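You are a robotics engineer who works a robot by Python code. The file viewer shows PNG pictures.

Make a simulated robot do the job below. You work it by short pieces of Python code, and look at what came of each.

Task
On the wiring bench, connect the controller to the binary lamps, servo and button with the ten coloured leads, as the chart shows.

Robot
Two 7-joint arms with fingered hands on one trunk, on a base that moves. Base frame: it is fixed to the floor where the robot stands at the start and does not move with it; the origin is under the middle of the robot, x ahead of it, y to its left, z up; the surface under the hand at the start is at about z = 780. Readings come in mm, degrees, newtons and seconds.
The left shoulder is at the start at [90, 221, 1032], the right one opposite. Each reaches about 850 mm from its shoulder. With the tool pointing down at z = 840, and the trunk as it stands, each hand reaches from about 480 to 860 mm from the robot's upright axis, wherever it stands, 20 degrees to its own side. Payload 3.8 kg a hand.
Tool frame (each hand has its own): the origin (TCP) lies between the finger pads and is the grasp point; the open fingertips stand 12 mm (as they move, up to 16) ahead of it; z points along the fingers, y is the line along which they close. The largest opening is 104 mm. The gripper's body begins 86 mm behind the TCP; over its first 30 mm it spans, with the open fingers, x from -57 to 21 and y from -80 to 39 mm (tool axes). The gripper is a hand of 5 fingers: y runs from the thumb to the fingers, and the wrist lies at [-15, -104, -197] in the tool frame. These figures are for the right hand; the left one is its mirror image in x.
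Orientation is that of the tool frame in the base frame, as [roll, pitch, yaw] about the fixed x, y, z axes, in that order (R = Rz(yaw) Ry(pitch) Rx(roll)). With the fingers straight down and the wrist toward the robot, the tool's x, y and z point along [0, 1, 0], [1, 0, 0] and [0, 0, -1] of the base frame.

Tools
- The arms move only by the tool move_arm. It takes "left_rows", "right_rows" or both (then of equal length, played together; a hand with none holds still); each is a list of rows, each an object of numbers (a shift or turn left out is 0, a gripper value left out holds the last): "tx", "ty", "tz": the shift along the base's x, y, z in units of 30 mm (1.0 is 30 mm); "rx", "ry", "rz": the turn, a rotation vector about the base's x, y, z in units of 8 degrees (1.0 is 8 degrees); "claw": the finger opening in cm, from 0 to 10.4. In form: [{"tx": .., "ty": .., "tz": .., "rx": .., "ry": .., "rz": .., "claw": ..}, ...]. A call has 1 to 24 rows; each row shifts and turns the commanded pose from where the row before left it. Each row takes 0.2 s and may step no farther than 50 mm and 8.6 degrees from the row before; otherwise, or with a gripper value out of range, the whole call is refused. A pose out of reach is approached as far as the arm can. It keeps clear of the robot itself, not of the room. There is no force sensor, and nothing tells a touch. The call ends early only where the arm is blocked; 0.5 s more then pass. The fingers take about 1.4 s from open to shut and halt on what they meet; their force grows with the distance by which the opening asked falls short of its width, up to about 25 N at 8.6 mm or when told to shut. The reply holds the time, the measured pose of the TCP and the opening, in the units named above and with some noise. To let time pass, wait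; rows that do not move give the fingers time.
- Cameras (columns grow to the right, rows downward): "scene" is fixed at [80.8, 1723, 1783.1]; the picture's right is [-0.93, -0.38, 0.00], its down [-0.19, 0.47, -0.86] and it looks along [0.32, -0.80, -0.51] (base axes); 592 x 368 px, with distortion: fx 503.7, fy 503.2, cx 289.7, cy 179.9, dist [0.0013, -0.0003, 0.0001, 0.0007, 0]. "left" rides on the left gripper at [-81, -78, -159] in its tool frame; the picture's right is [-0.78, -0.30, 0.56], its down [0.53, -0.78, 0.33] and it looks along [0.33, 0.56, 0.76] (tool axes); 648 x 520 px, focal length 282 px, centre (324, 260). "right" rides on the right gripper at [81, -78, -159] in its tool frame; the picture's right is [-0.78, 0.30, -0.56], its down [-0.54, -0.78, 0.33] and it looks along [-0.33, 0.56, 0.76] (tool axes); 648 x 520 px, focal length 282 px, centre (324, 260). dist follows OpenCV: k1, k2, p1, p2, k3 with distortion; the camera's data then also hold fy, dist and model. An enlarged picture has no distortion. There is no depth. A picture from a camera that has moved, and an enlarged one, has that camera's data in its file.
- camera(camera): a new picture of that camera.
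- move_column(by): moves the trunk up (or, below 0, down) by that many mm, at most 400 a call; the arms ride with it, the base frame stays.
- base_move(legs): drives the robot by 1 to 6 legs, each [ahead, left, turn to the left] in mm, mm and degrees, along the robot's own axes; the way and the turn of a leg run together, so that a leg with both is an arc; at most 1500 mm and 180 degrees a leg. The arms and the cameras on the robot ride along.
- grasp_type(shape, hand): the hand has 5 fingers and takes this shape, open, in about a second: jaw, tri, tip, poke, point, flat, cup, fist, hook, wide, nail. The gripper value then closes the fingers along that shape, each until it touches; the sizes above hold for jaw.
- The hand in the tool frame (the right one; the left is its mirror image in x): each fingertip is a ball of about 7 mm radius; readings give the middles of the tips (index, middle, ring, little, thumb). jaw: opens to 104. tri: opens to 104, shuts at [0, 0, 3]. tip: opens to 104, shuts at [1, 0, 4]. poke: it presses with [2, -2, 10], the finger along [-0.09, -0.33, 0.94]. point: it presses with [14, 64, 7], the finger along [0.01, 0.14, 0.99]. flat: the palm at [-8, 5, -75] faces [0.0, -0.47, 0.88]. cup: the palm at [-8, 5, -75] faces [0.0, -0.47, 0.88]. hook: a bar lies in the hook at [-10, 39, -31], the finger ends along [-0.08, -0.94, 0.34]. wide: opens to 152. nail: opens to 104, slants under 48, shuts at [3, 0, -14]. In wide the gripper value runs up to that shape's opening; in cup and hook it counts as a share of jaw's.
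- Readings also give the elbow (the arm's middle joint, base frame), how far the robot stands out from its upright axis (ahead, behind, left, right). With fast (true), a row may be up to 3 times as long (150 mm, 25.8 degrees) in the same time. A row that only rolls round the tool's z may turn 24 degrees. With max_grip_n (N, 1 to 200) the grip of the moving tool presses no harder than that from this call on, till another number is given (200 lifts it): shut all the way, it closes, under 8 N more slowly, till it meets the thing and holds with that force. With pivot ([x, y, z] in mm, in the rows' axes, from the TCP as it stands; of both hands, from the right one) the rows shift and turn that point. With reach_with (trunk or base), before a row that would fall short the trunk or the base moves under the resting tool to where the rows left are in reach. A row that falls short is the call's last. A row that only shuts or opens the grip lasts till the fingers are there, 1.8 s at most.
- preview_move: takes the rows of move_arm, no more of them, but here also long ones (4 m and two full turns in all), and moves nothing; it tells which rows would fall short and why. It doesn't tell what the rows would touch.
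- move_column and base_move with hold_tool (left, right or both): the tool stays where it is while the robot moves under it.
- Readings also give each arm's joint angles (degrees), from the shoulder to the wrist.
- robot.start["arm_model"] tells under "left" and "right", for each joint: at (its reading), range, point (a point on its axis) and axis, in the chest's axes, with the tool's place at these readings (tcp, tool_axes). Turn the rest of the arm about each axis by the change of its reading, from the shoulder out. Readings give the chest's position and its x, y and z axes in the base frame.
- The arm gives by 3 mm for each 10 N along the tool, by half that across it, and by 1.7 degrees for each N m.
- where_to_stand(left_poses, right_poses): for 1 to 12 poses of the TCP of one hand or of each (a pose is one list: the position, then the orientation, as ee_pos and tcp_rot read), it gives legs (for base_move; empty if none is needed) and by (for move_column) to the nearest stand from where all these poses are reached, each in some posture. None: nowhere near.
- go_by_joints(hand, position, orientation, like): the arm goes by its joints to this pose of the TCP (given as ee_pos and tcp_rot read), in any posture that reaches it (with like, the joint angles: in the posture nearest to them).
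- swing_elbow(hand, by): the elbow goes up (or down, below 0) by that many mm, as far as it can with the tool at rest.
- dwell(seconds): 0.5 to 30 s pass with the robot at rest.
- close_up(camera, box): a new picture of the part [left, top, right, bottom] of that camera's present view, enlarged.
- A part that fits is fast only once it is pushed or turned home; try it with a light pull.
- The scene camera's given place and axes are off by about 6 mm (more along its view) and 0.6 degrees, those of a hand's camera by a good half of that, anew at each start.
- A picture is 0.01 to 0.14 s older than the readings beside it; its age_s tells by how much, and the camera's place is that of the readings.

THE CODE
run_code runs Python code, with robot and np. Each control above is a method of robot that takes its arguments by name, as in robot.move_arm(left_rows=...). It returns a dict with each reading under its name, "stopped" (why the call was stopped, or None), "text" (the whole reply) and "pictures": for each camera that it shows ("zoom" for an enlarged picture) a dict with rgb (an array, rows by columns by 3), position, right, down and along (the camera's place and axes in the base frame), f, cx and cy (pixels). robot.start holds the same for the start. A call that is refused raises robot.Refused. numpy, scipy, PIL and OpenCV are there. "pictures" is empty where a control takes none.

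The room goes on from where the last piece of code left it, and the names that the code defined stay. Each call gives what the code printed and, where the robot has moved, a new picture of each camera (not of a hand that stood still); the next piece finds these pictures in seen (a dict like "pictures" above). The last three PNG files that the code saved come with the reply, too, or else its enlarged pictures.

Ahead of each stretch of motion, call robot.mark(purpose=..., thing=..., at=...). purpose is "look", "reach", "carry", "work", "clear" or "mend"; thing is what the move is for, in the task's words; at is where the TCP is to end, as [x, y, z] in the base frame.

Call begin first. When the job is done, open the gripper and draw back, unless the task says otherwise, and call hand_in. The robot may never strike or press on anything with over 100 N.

Request:
begin()

```text
The code runs in /workdir/runs/start0.
clock: 0.0
left_ee_pos: [309.2, 471.9, 1085.6]
left_tcp_rot: [-179.9, 0.1, 90.0]
left_opening: 103.9
left_shape: jaw
left_fingertips: [[-6.2, 57.6, 3.0], [11.1, 58.4, 4.2], [28.5, 60.5, -0.6], [43.5, 56.9, -19.1], [0.3, -59.2, 2.7]]
left_joint angles: [-19.4, 73.5, 99.1, 115.2, 96.9, -115.2, 9.9]
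left_elbow: [50.8, 508.5, 992.2]
right_ee_pos: [427.5, 54.4, 1056.7]
right_tcp_rot: [-179.9, 0.0, 90.0]
right_opening: 103.5
right_shape: jaw
right_fingertips: [[6.2, 57.5, 3.9], [-11.1, 59.2, 4.1], [-28.0, 58.1, 0.4], [-43.1, 57.4, -19.3], [0.1, -58.7, 1.8]]
right_joint angles: [123.4, 13.4, -65.8, 108.0, -103.8, 113.6, -92.5]
right_elbow: [365.6, -262.5, 1127.1]
trunk travel left (down, up): [-125.0, 331.0]
robot x, y, heading: [0.8, -1.6, 0.1]
stands out: [503.0, 330.0, 566.0, 326.0]
chest position: [51.8, 0.2, 1043.3]
chest axes: [[0.9593, 0.0, -0.2825], [0.0, 1.0, -0.0001], [0.2825, 0.0001, 0.9593]]
at 0 s; pictures: scene, right, left
```

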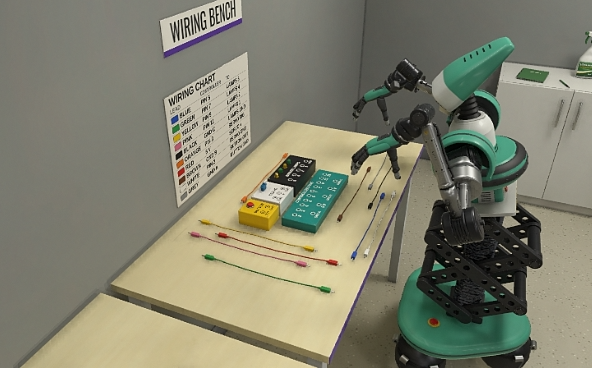

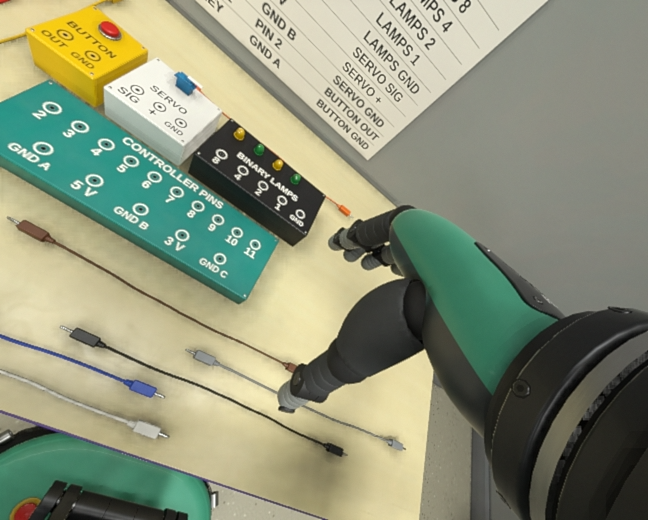

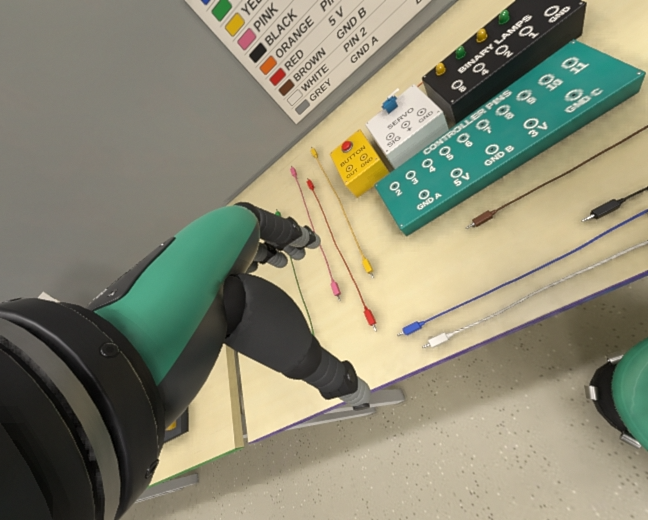

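```python
from PIL import Image
import pickle
print(robot.start.keys())
for k,v in robot.start['pictures'].items():
    print(k,{a:b for a,b in v.items() if a!='rgb'})
print(robot.start['arm_model'])
def cu(cam,box,name=None):
    r=robot.close_up(camera=cam,box=box)
    p=r['pictures']['zoom']
    if name: Image.fromarray(p['rgb']).save(name)
    return p
z1=cu('scene',[155,45,265,215],'a.png')
z2=cu('scene',[230,140,360,240],'b.png')
z3=cu('scene',[180,160,410,310],'c.png')
print({a:b for a,b in z1.items() if a!='rgb'}, z1['rgb'].shape)
```

```text
dict_keys(['stopped', 'text', 'clock', 'left_ee_pos', 'left_tcp_rot', 'left_opening', 'left_shape', 'left_fingertips', 'left_joint angles', 'left_elbow', 'right_ee_pos', 'right_tcp_rot', 'right_opening', 'right_shape', 'right_fingertips', 'right_joint angles', 'right_elbow', 'trunk travel left (down, up)', 'robot x, y, heading', 'stands out', 'chest position', 'chest axes', 'pictures', 'arm_model'])
scene {'position': array([  80.8, 1723. , 1783.1]), 'right': array([-0.9265, -0.3763,  0.    ]), 'down': array([-0.191 ,  0.4703, -0.8616]), 'along': array([ 0.3242, -0.7983, -0.5076]), 'f': 503.7, 'cx': 289.7, 'cy': 179.9, 'fy': 503.2, 'dist': array([ 0.0013, -0.0003,  0.0001,  0.0007,  0.    ]), 'model': 'radial', 'age_s': 0.039}
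right {'position': array([ 348.8,  135.4, 1215.4]), 'right': array([ 0.2963, -0.7752,  0.5579]), 'down': array([-0.7761, -0.5359, -0.3325]), 'along': array([ 0.5567, -0.3344, -0.7604]), 'f': 281.7, 'cx': 324.0, 'cy': 260.0, 'age_s': 0.042}
left {'position': array([ 231.7,  391.7, 1243.5]), 'right': array([-0.2952, -0.7772, -0.5557]), 'down': array([-0.7776,  0.5334, -0.3328]), 'along': array([ 0.5551,  0.3339, -0.7618]), 'f': 281.7, 'cx': 324.0, 'cy': 260.0, 'age_s': 0.033}
{'left': {'at': [-19.4, 73.51, 99.06, 115.23, 96.86, -115.17, 9.88], 'range': [[-66.0, 170.0], [-23.0, 147.0], [-147.0, 147.0], [2.0, 144.0], [-164.0, 164.0], [-115.0, 115.0], [-172.0, 172.0]], 'point': [[39.7, 151.9, 0.2], [39.7, 221.0, 0.2], [31.4, 305.0, -23.2], [17.0, 509.3, -50.0], [36.6, 522.2, 56.5], [78.9, 487.5, 272.8], [123.1, 487.5, 240.0]], 'axis': [[0.0, -1.0, -0.0001], [0.9433, 0.0001, -0.3319], [0.0942, -0.9589, 0.2676], [0.9817, 0.0448, -0.1853], [-0.1901, 0.1552, -0.9694], [-0.1028, -0.9851, -0.1376], [-0.8029, 0.0005, 0.5962]], 'slides': [False, False, False, False, False, False, False], 'tcp': [234.8, 472.4, 113.0], 'tool_axes': [[0.0005, 1.0, -0.0002], [0.9593, -0.0004, 0.2824], [0.2824, -0.0003, -0.9593]]}, 'right': {'at': [123.44, 13.45, -65.79, 107.99, -103.81, 113.6, -92.54], 'range': [[-66.0, 170.0], [-23.0, 147.0], [-147.0, 147.0], [2.0, 144.0], [-164.0, 164.0], [-115.0, 115.0], [-172.0, 172.0]], 'point': [[39.7, -152.2, 0.2], [39.7, -221.2, 0.2], [110.8, -241.6, 47.1], [275.2, -262.9, 170.3], [266.4, -165.3, 218.0], [200.1, 38.9, 278.5], [244.2, 38.9, 245.7]], 'axis': [[0.0, -1.0, -0.0001], [0.5512, 0.0001, -0.8343], [0.8115, -0.2326, 0.5361], [-0.5823, -0.399, 0.7083], [-0.2973, 0.9155, 0.2712], [-0.5958, 0.044, -0.8019], [0.8027, 0.0001, -0.5964]], 'slides': [False, False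, False, False, False, False, False], 'tcp': [355.9, 53.9, 118.8], 'tool_axes': [[-0.0002, 1.0, -0.0001], [0.9594, 0.0003, 0.2822], [0.2822, -0.0001, -0.9594]]}}
{'position': array([  80.8, 1723. , 1783.1]), 'right': array([-0.9265, -0.3763,  0.    ]), 'down': array([-0.191 ,  0.4703, -0.8616]), 'along': array([ 0.3242, -0.7983, -0.5076]), 'f': 1104.0, 'cx': 470.7, 'cy': 296.1, 'age_s': 0.039} (373, 592, 3)
at 0 s; pictures: a.png, b.png, c.png
```

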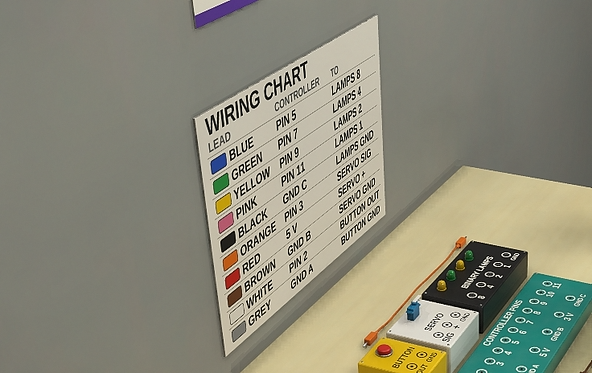

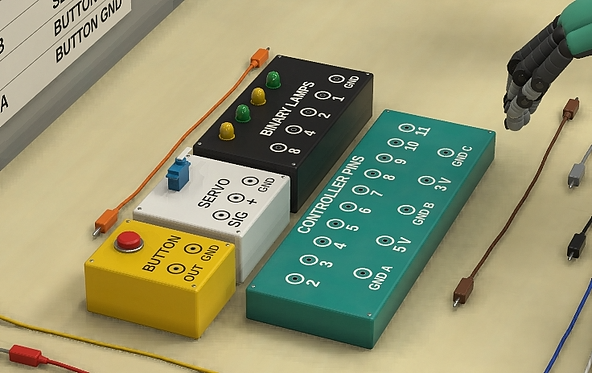

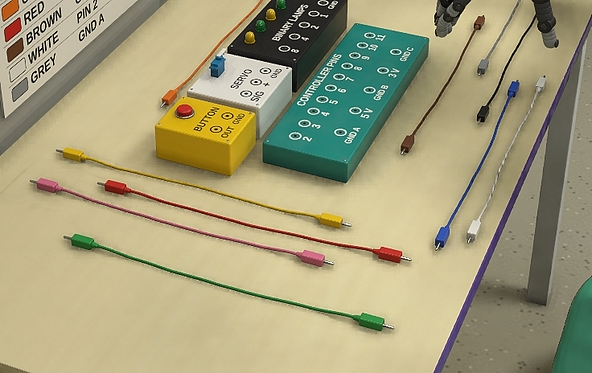

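```python
z1=cu('scene',[160,90,260,195],'a.png')
z2=cu('right',[40,300,200,420],'b.png')
z3=cu('left',[280,250,470,360],'c.png')
```

```text
at 0 s; pictures: a.png, b.png, c.png
```

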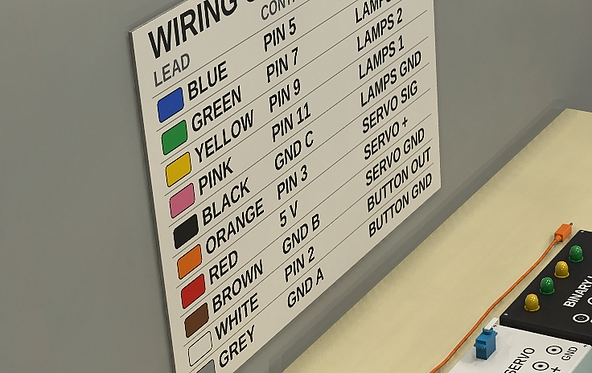

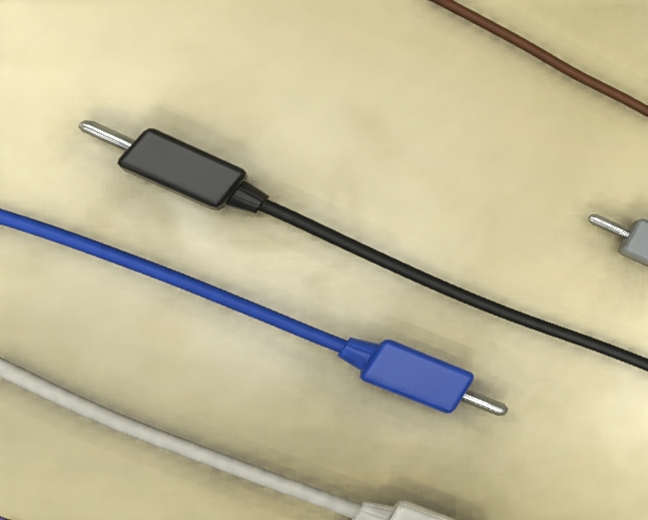

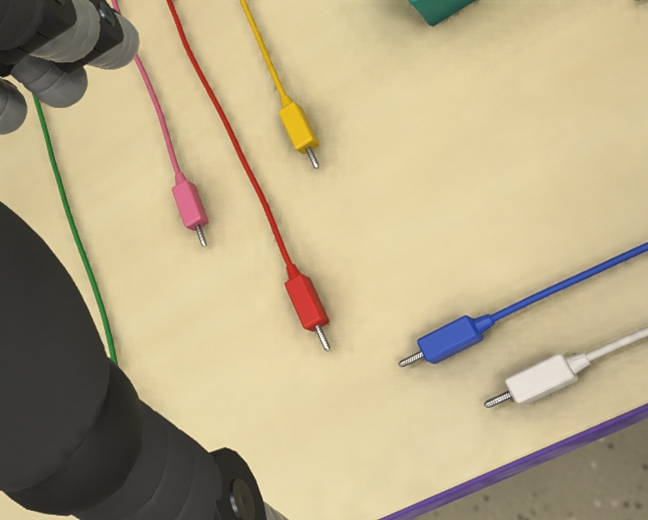

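```python
import time, cv2
from scipy.spatial.transform import Rotation as Rot
from scipy.optimize import least_squares
np.set_printoptions(precision=2,suppress=True,linewidth=160)
def camR(p): return np.array([p['right'],p['down'],p['along']])
def proj(p,X):
    X=np.asarray(X,float); q=(X-p['position'])@camR(p).T
    return np.stack([p['cx']+p['f']*q[...,0]/q[...,2],p['cy']+p.get('fy',p['f'])*q[...,1]/q[...,2]],-1)
def ray(p,u,v):
    d=np.array([(u-p['cx'])/p['f'],(v-p['cy'])/p.get('fy',p['f']),1.])@camR(p); return d/np.linalg.norm(d)
def onz(p,u,v,z):
    d=ray(p,u,v); return p['position']+d*(z-p['position'][2])/d[2]
def tri(obs):
    A=np.zeros((3,3));b=np.zeros(3)
    for p,u,v in obs:
        d=ray(p,u,v);M=np.eye(3)-np.outer(d,d);A+=M;b+=M@p['position']
    X=np.linalg.solve(A,b)
    return X,[float(np.linalg.norm(np.cross(X-p['position'],ray(p,u,v)))) for p,u,v in obs]
def mosaic(cam,box=None,s=6):
    W,H=(592,368) if cam=='scene' else (648,520)
    base=robot.camera(camera=cam)['pictures'][cam]
    if box is None: box=[0,0,W,H]
    box=[max(0,int(box[0])),max(0,int(box[1])),min(W,int(box[2])),min(H,int(box[3]))]
    tw,th=W/s,H/s
    out=np.zeros(((box[3]-box[1])*s,(box[2]-box[0])*s,3),np.uint8)
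    f=base['f']*s; cx=(base['cx']-box[0])*s; cy=(base['cy']-box[1])*s
    nx=int(np.ceil((box[2]-box[0])/(tw-3))); ny=int(np.ceil((box[3]-box[1])/(th-3)))
    ps=[]
    for j in range(ny):
        for i in range(nx):
            l=min(box[0]+i*(tw-3)-1,W-tw); t=min(box[1]+j*(th-3)-1,H-th); l=max(l,0);t=max(t,0)
            p=robot.close_up(camera=cam,box=[l,t,l+tw,t+th])['pictures']['zoom']; ps.append(p)
            k=f/p['f']
            M=np.array([[k,0,cx-k*p['cx']],[0,k,cy-k*p['cy']]])
            im=cv2.warpAffine(p['rgb'],M,out.shape[1::-1],flags=cv2.INTER_CUBIC)
            m=np.zeros(p['rgb'].shape[:2],np.uint8); m[1:-1,1:-1]=1
            m=cv2.warpAffine(m,M,out.shape[1::-1],flags=cv2.INTER_NEAREST)>0
            out[m]=im[m]
    q={k:np.mean([p[k] for p in ps],0) for k in ['position','right','down','along']}
    q.update(f=f,cx=cx,cy=cy,rgb=out,spread=np.std([p['position'] for p in ps],0))
    return q
t=time.time()
S0=mosaic('scene',[170,110,420,320]);print(time.time()-t,S0['spread'])
R0=mosaic('right',[0,0,440,520]);print(time.time()-t,R0['spread'])
L0=mosaic('left',[230,0,648,450]);print(time.time()-t,L0['spread'])
def ortho(p,z,x0,x1,y0,y1,s=2,grid=50):
    ys=y1-(np.arange(int((y1-y0)*s)))/s; xs=x1-(np.arange(int((x1-x0)*s)))/s
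    Y,X=np.meshgrid(ys,xs); P=np.stack([X,Y,np.full_like(X,z)],-1)
    uv=proj(p,P).astype(np.float32)
    src=p['rgb']
    im=cv2.remap(src,uv[...,0],uv[...,1],cv2.INTER_CUBIC)
    if grid:
        for x in np.arange(np.ceil(x0/grid)*grid,x1,grid):
            r=int(round((x1-x)*s)); cv2.line(im,(0,r),(8,r),(255,0,0),1); cv2.putText(im,str(int(x)),(10,r+4),0,0.4,(255,0,0),1)
            for y in np.arange(np.ceil(y0/grid)*grid,y1,grid):
                c=int(round((y1-y)*s)); cv2.drawMarker(im,(c,r),(255,0,255),cv2.MARKER_CROSS,5,1)
        for y in np.arange(np.ceil(y0/grid)*grid,y1,grid):
            c=int(round((y1-y)*s)); cv2.line(im,(c,0),(c,8),(255,0,0),1); cv2.putText(im,str(int(y)),(c-12,20),0,0.4,(255,0,0),1)
    return im
def save(im,n): Image.fromarray(im).save(n)
for p,n in [(S0,'a'),(R0,'b'),(L0,'c')]:
    save(ortho(p,785,250,850,-400,650,1.3),n+'.png')
```

```text
13.112887859344482 [0. 0. 0.]
61.1042160987854 [0. 0. 0.]
90.4612329006195 [0. 0. 0.]
at 0 s; pictures: a.png, b.png, c.png
```

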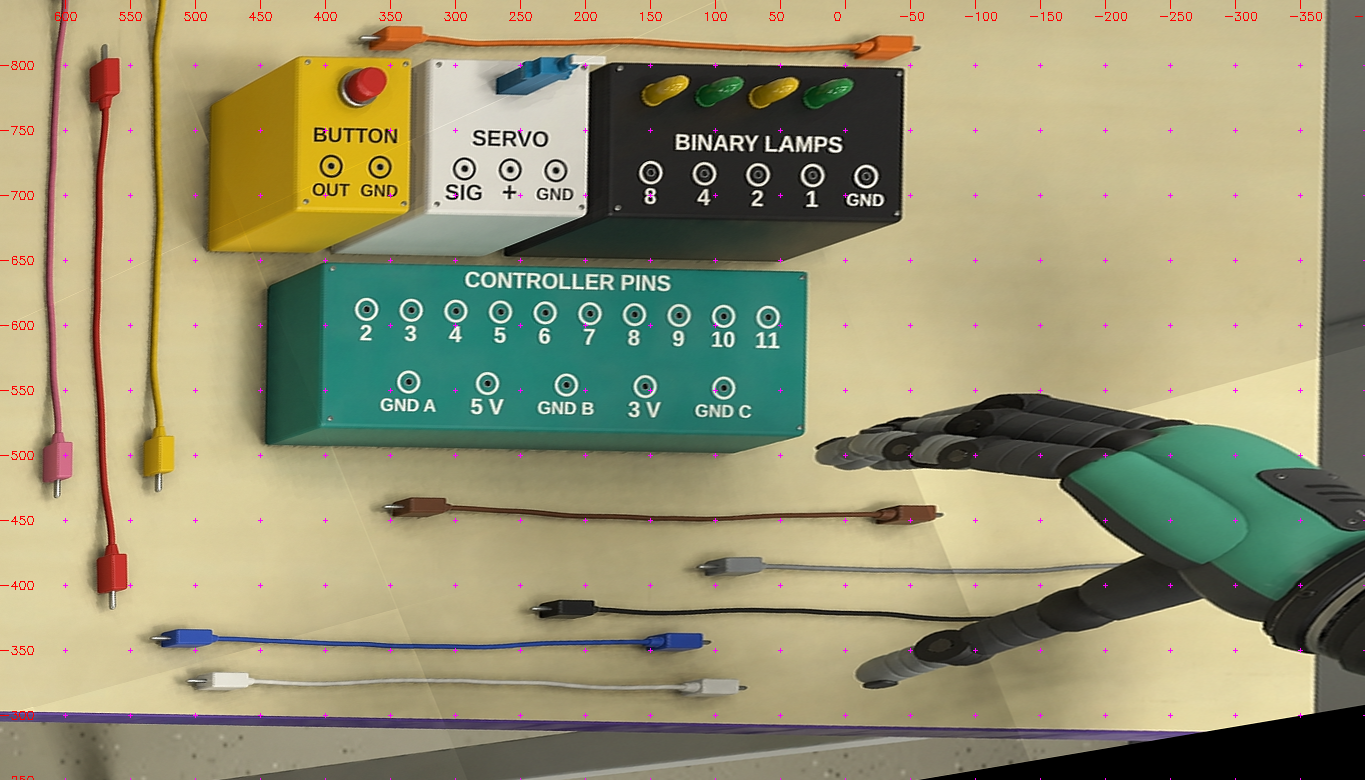

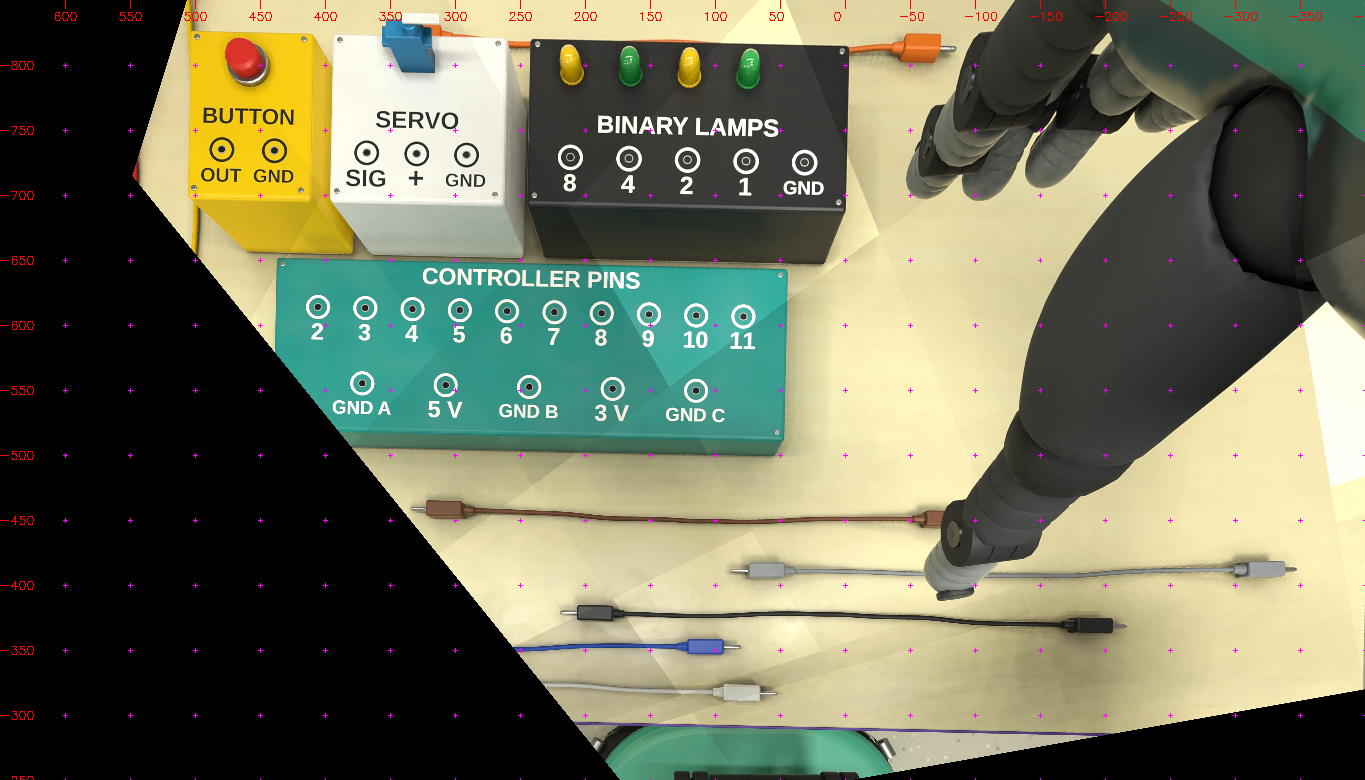

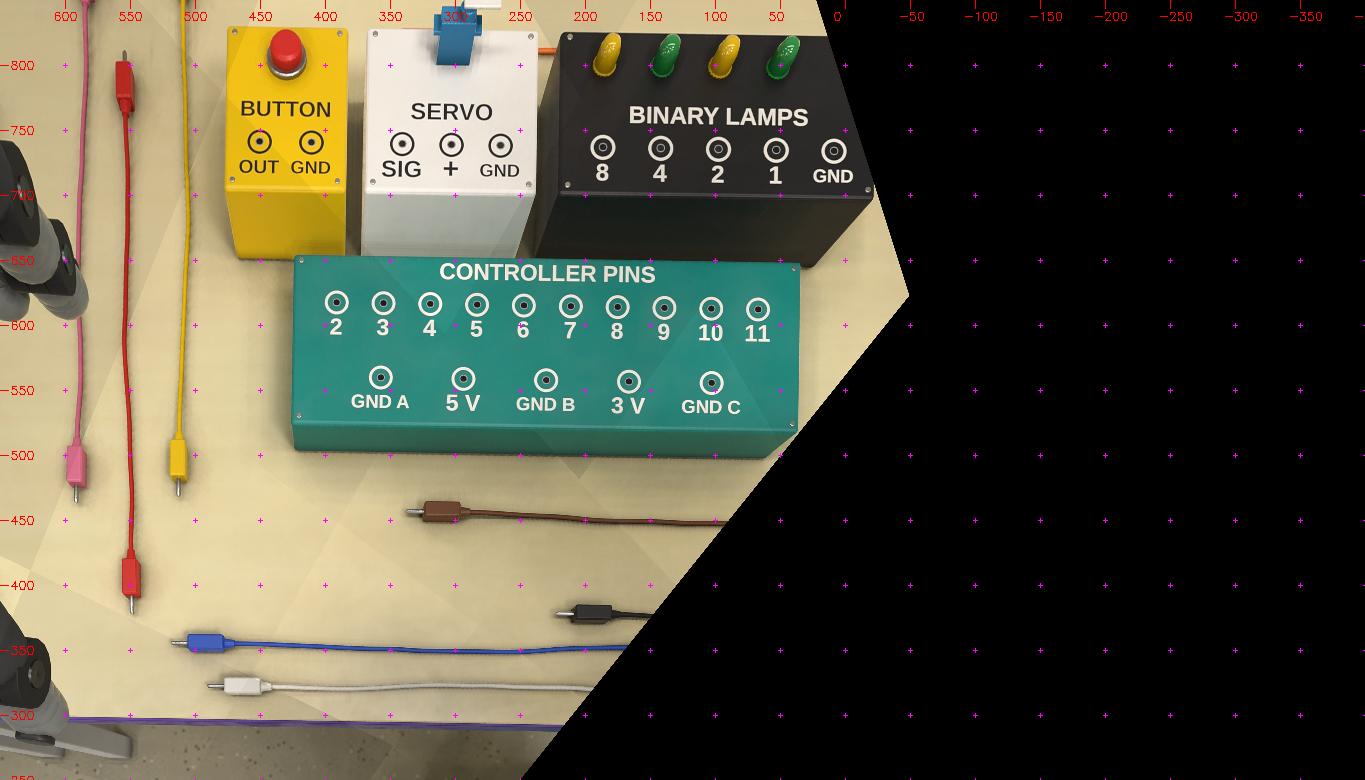

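```python
names=['P2','P3','P4','P5','P6','P7','P8','P9','P10','P11','GA','5V','GB','3V','GC','OUT','BG','SIG','S+','SG','L8','L4','L2','L1','LG']
pxS=[(366,309),(411,310),(456,311),(500,312),(545,313),(590,314),(634,315),(679,316),(723,316),(768,317),(408,382),(487,383),(566,385),(645,386),(723,388),(331,166),(380,167),(464,169),(510,169),(555,170),(651,173),(704,174),(758,175),(812,175),(866,176)]
pxR=[(317,307),(365,308),(412,309),(459,310),(507,311),(554,312),(601,313),(649,314),(696,315),(743,316),(362,383),(445,385),(529,387),(612,389),(696,390),(221,149),(274,150),(366,152),(416,153),(466,154),(570,157),(629,158),(687,160),(746,161),(804,162)]
pxL=[(336,302),(383,303),(430,304),(477,304),(523,305),(570,306),(617,307),(664,308),(711,308),(758,309),(380,377),(463,378),(546,380),(628,381),(711,383),(259,141),(311,142),(402,144),(451,145),(500,145),(602,147),(660,148),(718,149),(776,150),(834,151)]
from scipy.ndimage import map_coordinates, gaussian_filter
def gray(p):
    if 'g' not in p: p['g']=gaussian_filter(p['rgb'].astype(np.float32).mean(2),0.7)
    return p['g']
def ringfit(p,X,r0=8.0,dark=False,n=48,span=3.0):
    # centre of printed ring, in plane z=X[2]
    X=np.array(X,float); g=gray(p)
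    th=np.arange(n)*2*np.pi/n; rr=np.arange(r0-span,r0+span+0.01,0.05)
    for it in range(3):
        P=X+np.stack([np.outer(np.cos(th),rr),np.outer(np.sin(th),rr),np.zeros((n,len(rr)))],-1)
        uv=proj(p,P); I=map_coordinates(g,[uv[...,1],uv[...,0]],order=1)
        if dark: I=-I
        I=I-np.median(I,1,keepdims=True); m=I.max(1,keepdims=True)
        w=np.clip(I-0.4*m,0,None); r=(w*rr).sum(1)/np.maximum(w.sum(1),1e-6)
        ok=m[:,0]>0.5*np.median(m)
        A=np.stack([np.cos(th),np.sin(th),np.ones(n)],1)
        for k in range(4):
            c=np.linalg.lstsq(A[ok],r[ok],rcond=None)[0]; e=r-A@c; sd=1.48*np.median(np.abs(e[ok])); ok=ok&(np.abs(e)<max(3*sd,0.1))
        X[:2]+=c[:2]
    return X,c[2],sd,ok.mean()
obs0={}
for key,p,px in [('S',S0,pxS),('R',R0,pxR),('L',L0,pxL)]:
    for nm,(c,r) in zip(names,px):
        X=[850-r/1.3,650-c/1.3,785]
        X,rad,sd,ok=ringfit(p,X,8.3,dark=nm in['OUT','BG','SIG','S+','SG'],span=2.5)
        obs0[key,nm]=proj(p,X)
for nm in names:
    X,e=tri([(R0,*obs0['R',nm]),(L0,*obs0['L',nm])])
    X2,e2=tri([(R0,*obs0['R',nm]),(L0,*obs0['L',nm]),(S0,*obs0['S',nm])])
    print(nm,X,np.round(e,2),X2,np.round(e2,1))
pickle.dump((S0,R0,L0,obs0),open('m0.pkl','wb'))
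```

```text
P2 [599.97 391.51 806.99] [0.6 0.6] [602.38 392.68 803.67] [1.1 1.4 0.6]
P3 [599.4  357.19 806.85] [0.5 0.5] [601.97 358.2  803.24] [1.1 1.4 0.7]
P4 [598.88 322.86 806.64] [0.39 0.39] [601.61 323.68 802.76] [1.1 1.5 0.7]
P5 [598.37 288.51 806.4 ] [0.29 0.29] [601.26 289.08 802.25] [1.1 1.6 0.8]
P6 [597.85 254.11 806.19] [0.2 0.2] [600.93 254.41 801.72] [1.1 1.6 0.9]
P7 [597.35 219.48 805.95] [0.09 0.09] [600.64 219.45 801.13] [1.1 1.7 0.9]
P8 [596.86 185.   805.69] [0.02 0.02] [600.35 184.58 800.51] [1.1 1.8 1. ]
P9 [596.33 150.5  805.46] [0.14 0.14] [600.09 149.63 799.85] [1.1 2.  1.1]
P10 [595.85 115.92 805.18] [0.25 0.25] [599.86 114.53 799.13] [1.1 2.1 1.1]
P11 [595.38  81.29 804.89] [0.37 0.37] [599.69  79.3  798.34] [1.2 2.2 1.2]
GA [544.37 359.2  807.41] [0.35 0.35] [547.14 360.39 803.27] [1.3 1.6 1. ]
5V [543.35 298.63 807.14] [0.16 0.16] [546.41 299.38 802.43] [1.4 1.8 1.1]
GB [542.38 237.87 806.76] [0.02 0.02] [545.76 238.02 801.45] [1.5 1.9 1.2]
3V [541.4  176.99 806.39] [0.22 0.22] [545.16 176.37 800.33] [1.6 2.1 1.3]
GC [540.4  116.11 806.04] [0.43 0.43] [544.64 114.47 799.06] [1.7 2.3 1.4]
OUT [696.63 445.59 826.61] [1.03 1.03] [698.11 446.57 824.46] [1.5 1.1 1. ]
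BG [696.08 409.28 826.43] [0.93 0.93] [697.6  410.14 824.22] [1.4 1.  1.1]
SIG [695.19 345.61 826.06] [0.77 0.77] [696.97 346.3  823.48] [1.3 1.1 1.2]
S+ [694.75 310.98 825.83] [0.67 0.67] [696.67 311.55 823.02] [1.3 1.1 1.3]
SG [694.3  276.49 825.58] [0.58 0.58] [696.37 276.9  822.57] [1.2 1.2 1.4]
L8 [693.52 204.42 824.95] [0.37 0.37] [695.86 204.41 821.49] [1.1 1.4 1.7]
L4 [693.07 163.58 824.58] [0.24 0.24] [695.61 163.26 820.82] [1.  1.5 1.8]
L2 [692.7  122.72 824.15] [0.12 0.12] [695.4  122.07 820.13] [0.9 1.7 1.9]
L1 [692.38  81.75 823.65] [0.01 0.01] [695.14  80.75 819.6 ] [0.8 1.7 1.9]
LG [692.08  40.67 823.13] [0.14 0.14] [695.03  39.24 818.78] [0.7 1.8 2. ]
at 0 s; pictures: none, as the robot has not moved
```

```python
def adj(p,x):
    q=dict(p); R=Rot.from_rotvec(np.radians(x[3:6])).as_matrix()
    q['position']=p['position']+x[:3]
    for k in ['right','down','along']: q[k]=R@p[k]
    return q
X0=np.array([tri([(R0,*obs0['R',nm]),(L0,*obs0['L',nm])])[0] for nm in names])
def unpack(x):
    P=np.c_[x[20:].reshape(-1,2),[x[18]]*15+[x[19]]*10]
    return {'S':adj(S0,x[:6]),'R':adj(R0,x[6:12]),'L':adj(L0,x[12:18])},P
def res(x):
    c,P=unpack(x); r=[]
    for k in 'SRL':
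        r.append(((proj(c[k],P)-np.array([obs0[k,n] for n in names]))/0.3).ravel())
    r+= [x[:3]/4,x[3:6]/0.4,x[6:9]/2,x[9:12]/0.25,x[12:15]/2,x[15:18]/0.25]
    return np.concatenate(r)
s=least_squares(res,np.r_[np.zeros(18),806,825,X0[:,:2].ravel()])
print(s.x[:20],np.std(s.fun[:150])*0.3)
c0,P=unpack(s.x); SOCK=dict(zip(names,P))
for n in names: print(n,SOCK[n])
z1=cu('right',[60,310,120,358],'a.png')
z2=cu('left',[395,312,455,360],'b.png')
z3=cu('right',[100,170,180,234],'c.png')
```

```text
[  0.45   0.41   0.57  -0.31   0.06  -0.19   0.98   1.27  -0.3   -0.05   0.06   0.13  -1.1   -1.38   0.16   0.03  -0.25  -0.12 812.55 832.53] 0.06201843025488797
P2 [596.74 389.38 812.55]
P3 [596.08 355.43 812.55]
P4 [595.43 321.49 812.55]
P5 [594.77 287.55 812.55]
P6 [594.12 253.61 812.55]
P7 [593.47 219.48 812.55]
P8 [592.81 185.53 812.55]
P9 [592.14 151.6  812.55]
P10 [591.47 117.64 812.55]
P11 [590.82  83.69 812.55]
GA [542.01 357.53 812.55]
5V [540.85 297.61 812.55]
GB [539.7  237.58 812.55]
3V [538.54 177.54 812.55]
GC [537.36 117.61 812.55]
OUT [691.73 442.63 832.53]
BG [691.02 406.71 832.53]
SIG [689.8  343.8  832.53]
S+ [689.15 309.64 832.53]
SG [688.49 275.65 832.53]
L8 [687.13 204.76 832.53]
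L4 [686.34 164.69 832.53]
L2 [685.58 124.7  832.53]
L1 [684.82  84.7  832.53]
LG [684.04  44.71 832.53]
at 0 s; pictures: a.png, b.png, c.png
```

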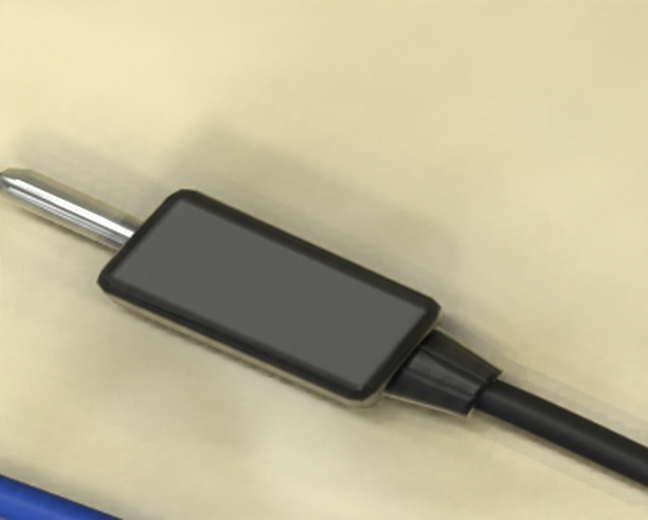

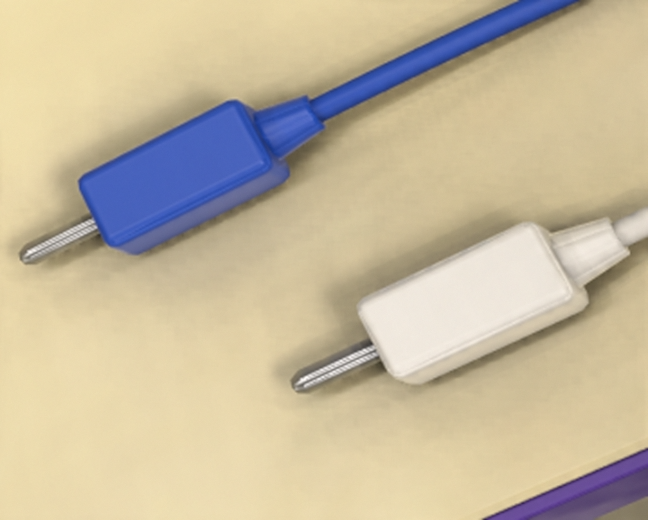

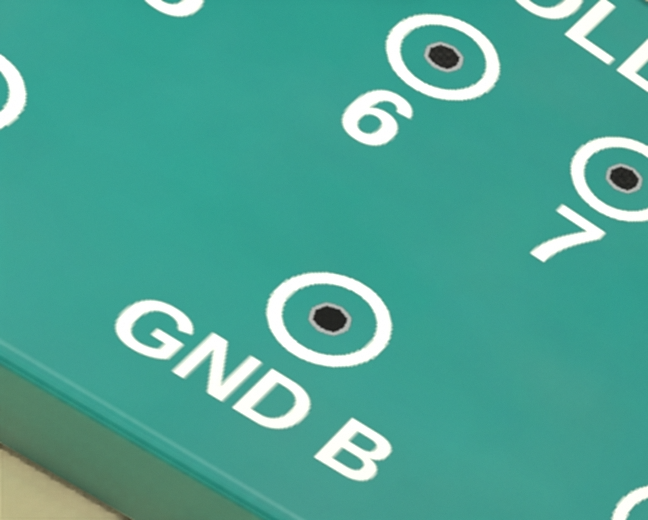

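```python
Sc,Rc,Lc=c0['S'],c0['R'],c0['L']
scene_adj=s.x[:6].copy()
save(ortho(Sc,786.5,270,950,-400,850,1.1),'a.png')
im=np.vstack([np.hstack([ortho(p,z,365,395,160,230,9,10) for z in (786.5,792.5)]) for p in (Sc,Rc,Lc)])
save(im,'b.png')
save(ortho(Lc,786.5,270,950,300,800,1.3),'c.png')
```

```text
at 0 s; pictures: a.png, b.png, c.png
```

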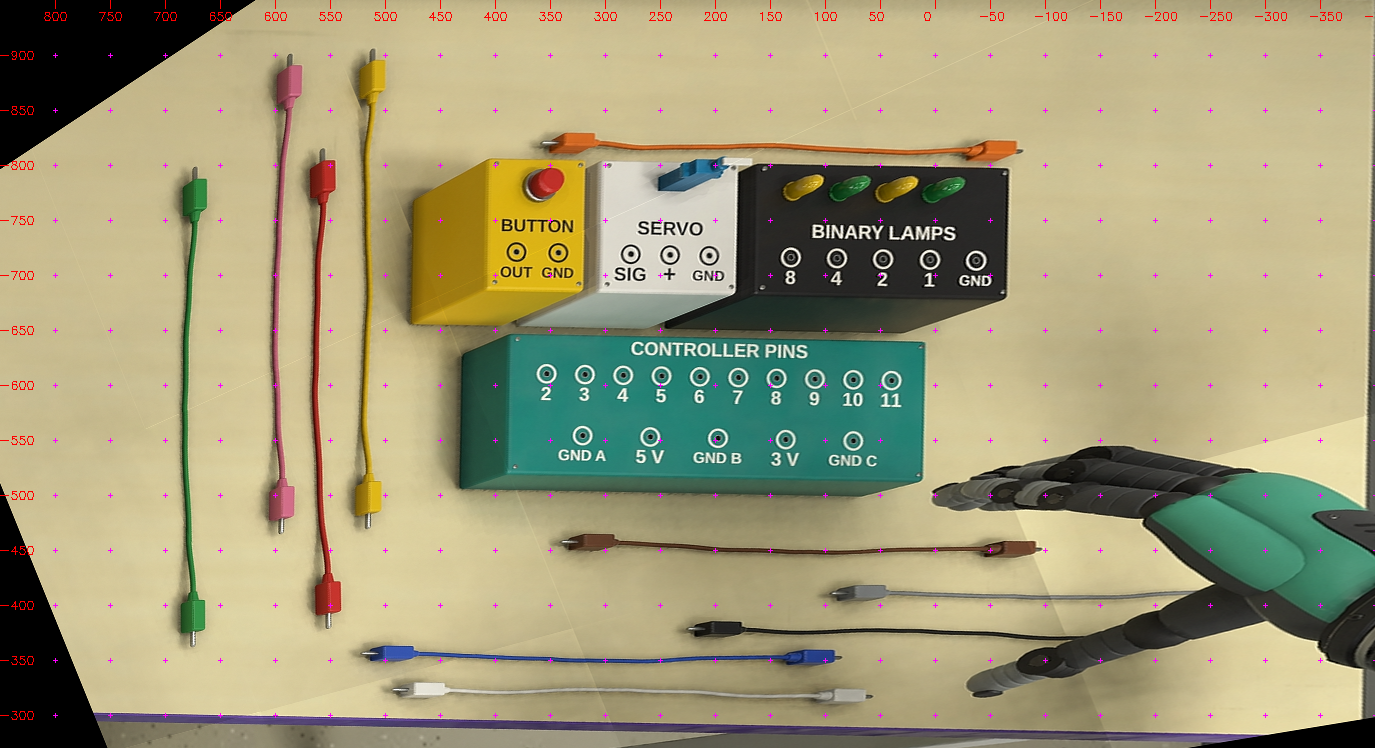

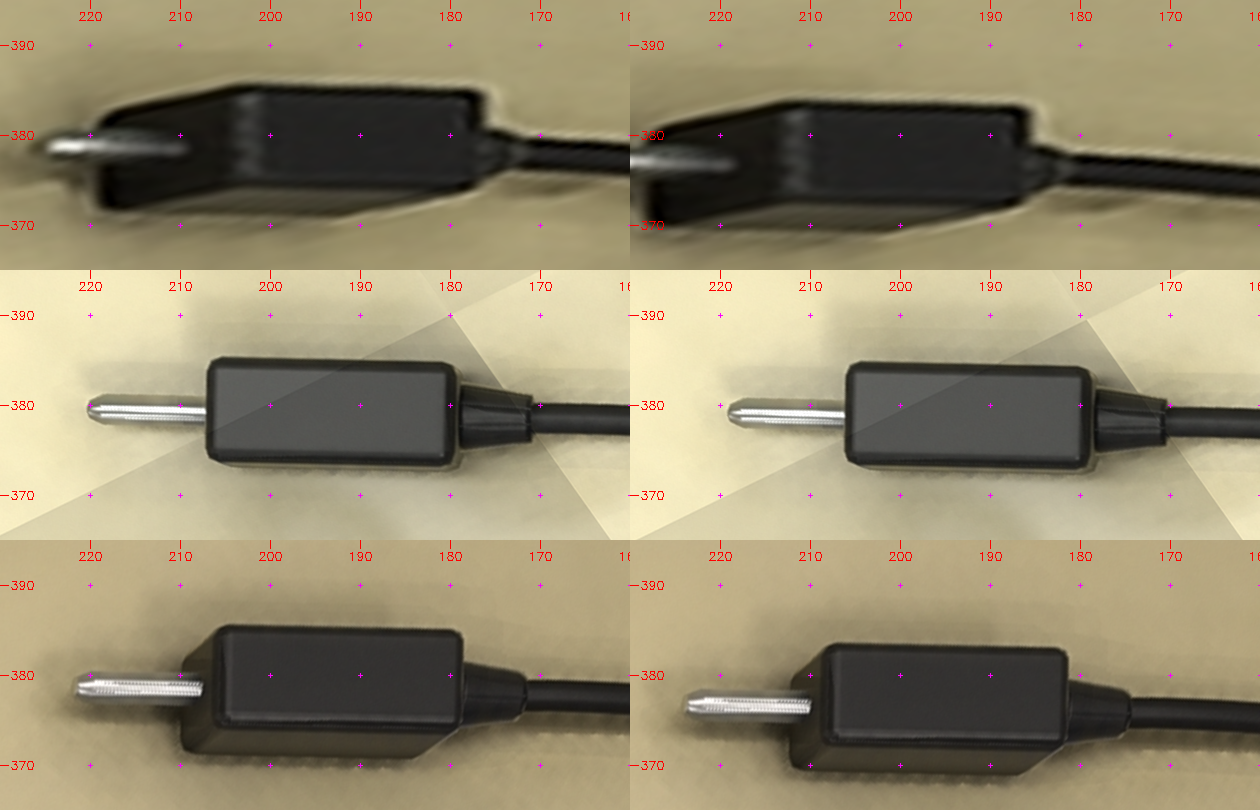

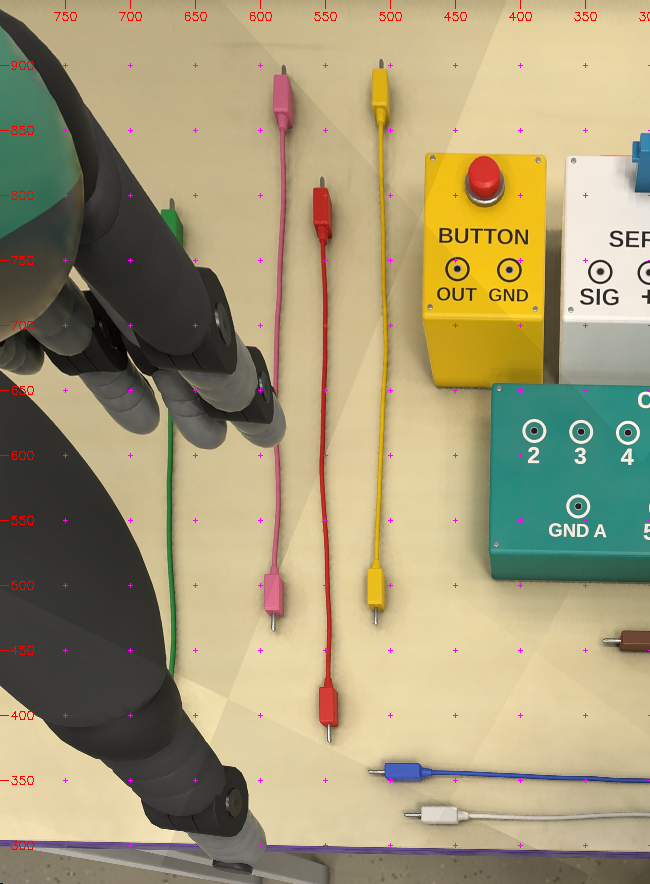

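```python
robot.mark(purpose='reach',thing='white lead plug',at=[319,78,790])
r=robot.grasp_type(shape='tip',hand='right')
print(r['text'])
z1=cu('scene',[335,110,425,190],'a.png')
z2=cu('right',[230,170,530,430],'b.png')
```

```text
clock: 0.9
left_ee_pos: [309.1, 471.9, 1085.6]
left_tcp_rot: [-179.9, 0.1, 90.0]
left_opening: 103.9
left_shape: jaw
left_fingertips: [[-6.2, 57.6, 3.0], [11.1, 58.4, 4.2], [28.5, 60.5, -0.6], [43.5, 56.9, -19.1], [0.3, -59.2, 2.7]]
left_joint angles: [-19.4, 73.5, 99.1, 115.2, 96.9, -115.2, 9.9]
left_elbow: [50.8, 508.5, 992.2]
right_ee_pos: [427.5, 54.4, 1056.8]
right_tcp_rot: [-179.9, 0.0, 90.0]
right_opening: 103.0
right_shape: tip
right_fingertips: [[0.8, 57.9, 3.3], [-8.4, -3.7, -41.5], [-25.5, -8.5, -50.4], [-37.0, -9.3, -56.0], [0.1, -58.7, 1.8]]
right_joint angles: [123.4, 13.4, -65.8, 108.0, -103.8, 113.6, -92.5]
right_elbow: [365.6, -262.5, 1127.1]
trunk travel left (down, up): [-125.0, 331.0]
robot x, y, heading: [0.8, -1.6, 0.1]
stands out: [494.0, 330.0, 566.0, 326.0]
chest position: [51.8, 0.2, 1043.3]
chest axes: [[0.9593, 0.0, -0.2824], [0.0, 1.0, -0.0001], [0.2824, 0.0001, 0.9593]]
at 1 s; pictures: scene, a.png, b.png
```

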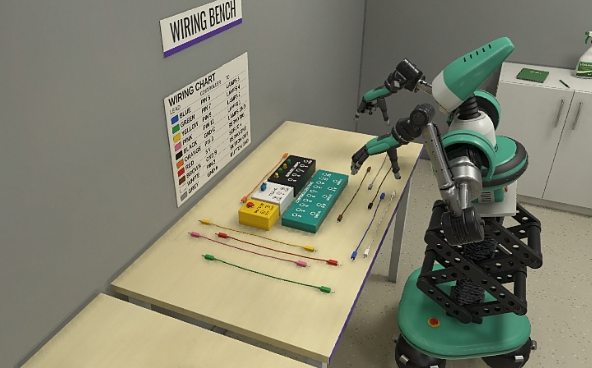

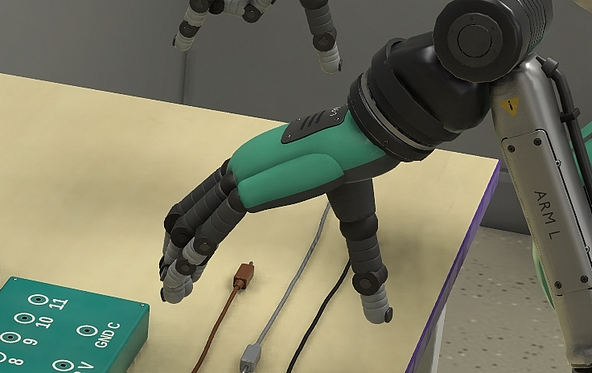

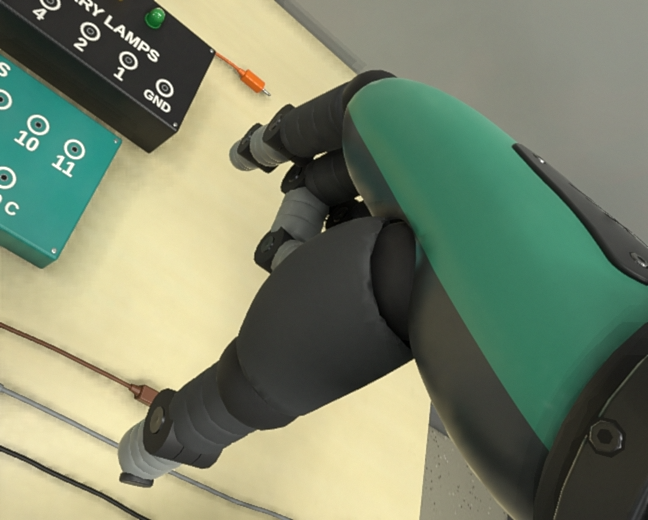

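```python
z1=cu('scene',[345,55,435,125],'a.png')
print(proj(Lc,[427,54,1056])/6+[230,0])
AM=robot.start['arm_model']
def rpy2R(rpy): return Rot.from_euler('xyz',rpy,degrees=True).as_matrix()
def R2rpy(R): return Rot.from_matrix(R).as_euler('xyz',degrees=True)
def rv(v): return Rot.from_rotvec(np.radians(v)).as_matrix()
def chest(r): return np.array(r['chest position']),np.array(r['chest axes']).T
def fk(h,q,ch):
    m=AM[h]; R=np.eye(3); t=np.zeros(3); pts=[];axs=[]
    for i in range(7):
        a=np.array(m['axis'][i]); p=np.array(m['point'][i])
        pts.append(R@p+t); axs.append(R@a)
        Ri=rv(a*(q[i]-m['at'][i])); t=R@(p-Ri@p)+t; R=R@Ri
    tcp=R@np.array(m['tcp'])+t; T=R@np.array(m['tool_axes']).T
    cp,cR=ch
    return cR@tcp+cp,cR@T,np.array(pts)@cR.T+cp,np.array(axs)@cR.T
for h in ['left','right']:
    p,R,pts,ax=fk(h,r[h+'_joint angles'],chest(r)); print(p,R2rpy(R));print(pts)
print(robot.where_to_stand(right_poses=[[319,78,790,*R2rpy(rv([-45,0,0])@rpy2R([180,0,90]))]])['text'])
print([a for a in dir(robot) if not a.startswith('_')])
```

```text
[ 942.19 -280.57]
[ 308.73  472.66 1085.45] [180.     0.08  89.99]
[[  89.94  152.1  1032.27]
 [  89.94  221.2  1032.26]
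 [  75.36  305.19 1012.13]
 [  53.94  509.48  990.45]
 [ 102.74  522.47 1087.11]
 [ 204.29  487.94 1282.75]
 [ 237.43  487.9  1238.81]]
[ 426.5    54.41 1056.36] [-179.94    0.02   90.04]
[[  89.94 -152.   1032.3 ]
 [  89.94 -221.   1032.3 ]
 [ 171.43 -241.32 1057.17]
 [ 364.   -262.43 1128.79]
 [ 368.97 -164.8  1176.98]
 [ 322.31   39.4  1253.65]
 [ 355.32   39.41 1209.7 ]]
legs: [[0.0, 75.0, 0.0]]
by: 0.0
['Refused', 'start']
at 1 s; pictures: scene, a.png
```

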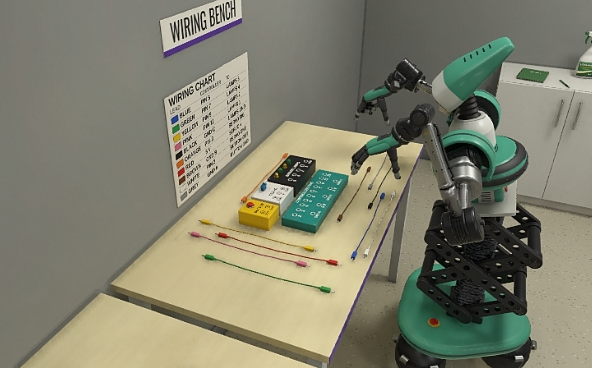

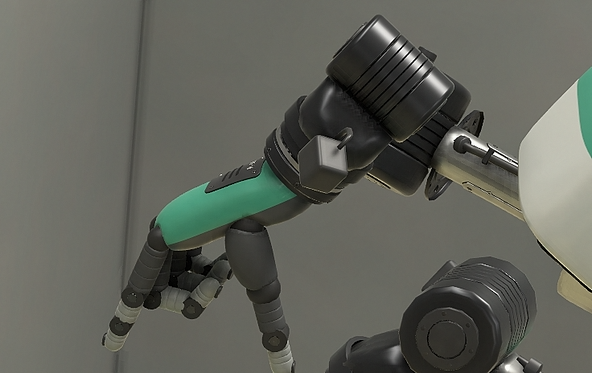

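```python
robot.mark(purpose='reach',thing='white lead plug',at=[323,468,790])
r=robot.grasp_type(shape='tip',hand='left')
print(r['left_fingertips'])
def tool(r,h): return np.array(r[h+'_ee_pos']),rpy2R(r[h+'_tcp_rot'])
def toolview(p,h,r,x=0,s=5,y0=-110,y1=90,z0=-150,z1=20):
    t,R=tool(r,h)
    ys=y1-np.arange(int((y1-y0)*s))/s; zs=z0+np.arange(int((z1-z0)*s))/s
    Y,Z=np.meshgrid(ys,zs); P=np.stack([np.full_like(Y,x),Y,Z],-1)@R.T+t
    uv=proj(p,P).astype(np.float32); im=cv2.remap(p['rgb'],uv[...,0],uv[...,1],cv2.INTER_CUBIC)
    im=np.clip(255*(im/255.)**0.65,0,255).astype(np.uint8)
    for y in range(y0+10,y1,20):
        cv2.putText(im,str(y),(int((y1-y)*s)-10,12),0,0.4,(255,0,0),1)
        for z in range(z0+10,z1,20):
            cv2.putText(im,str(z),(0,int((z-z0)*s)+4),0,0.4,(255,0,0),1)
            cv2.drawMarker(im,(int((y1-y)*s),int((z-z0)*s)),(255,0,255),cv2.MARKER_CROSS,5,1)
    for f in r[h+'_fingertips']:
        X=R@np.array(f)+t; d=X-p['position']; k=((t+R[:,0]*x-p['position'])@R[:,0])/(d@R[:,0]); q=R.T@(p['position']+k*d-t)
        cv2.circle(im,(int((y1-q[1])*s),int((q[2]-z0)*s)),int(7*s),(0,255,0),1)
    return im
zl=adj(cu('scene',[340,110,438,172]),scene_adj); zr=adj(cu('scene',[340,62,438,124]),scene_adj)
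save(toolview(zl,'left',r,x=50),'a.png'); save(toolview(zr,'right',r,x=0),'b.png')
z=cu('left',[190,190,330,302],'c.png')
for h in ['left','right']:
    t,R=tool(r,h); print(R.T@(Sc['position']-t))
```

```text
[[-1.4, 58.0, 3.3], [9.2, -3.7, -41.1], [25.8, -6.7, -52.0], [37.5, -8.2, -56.8], [0.3, -59.2, 2.7]]
[1250.19 -229.07 -699.85]
[1669.01 -347.52 -726.36]
at 2 s; pictures: scene, a.png, b.png, c.png
```

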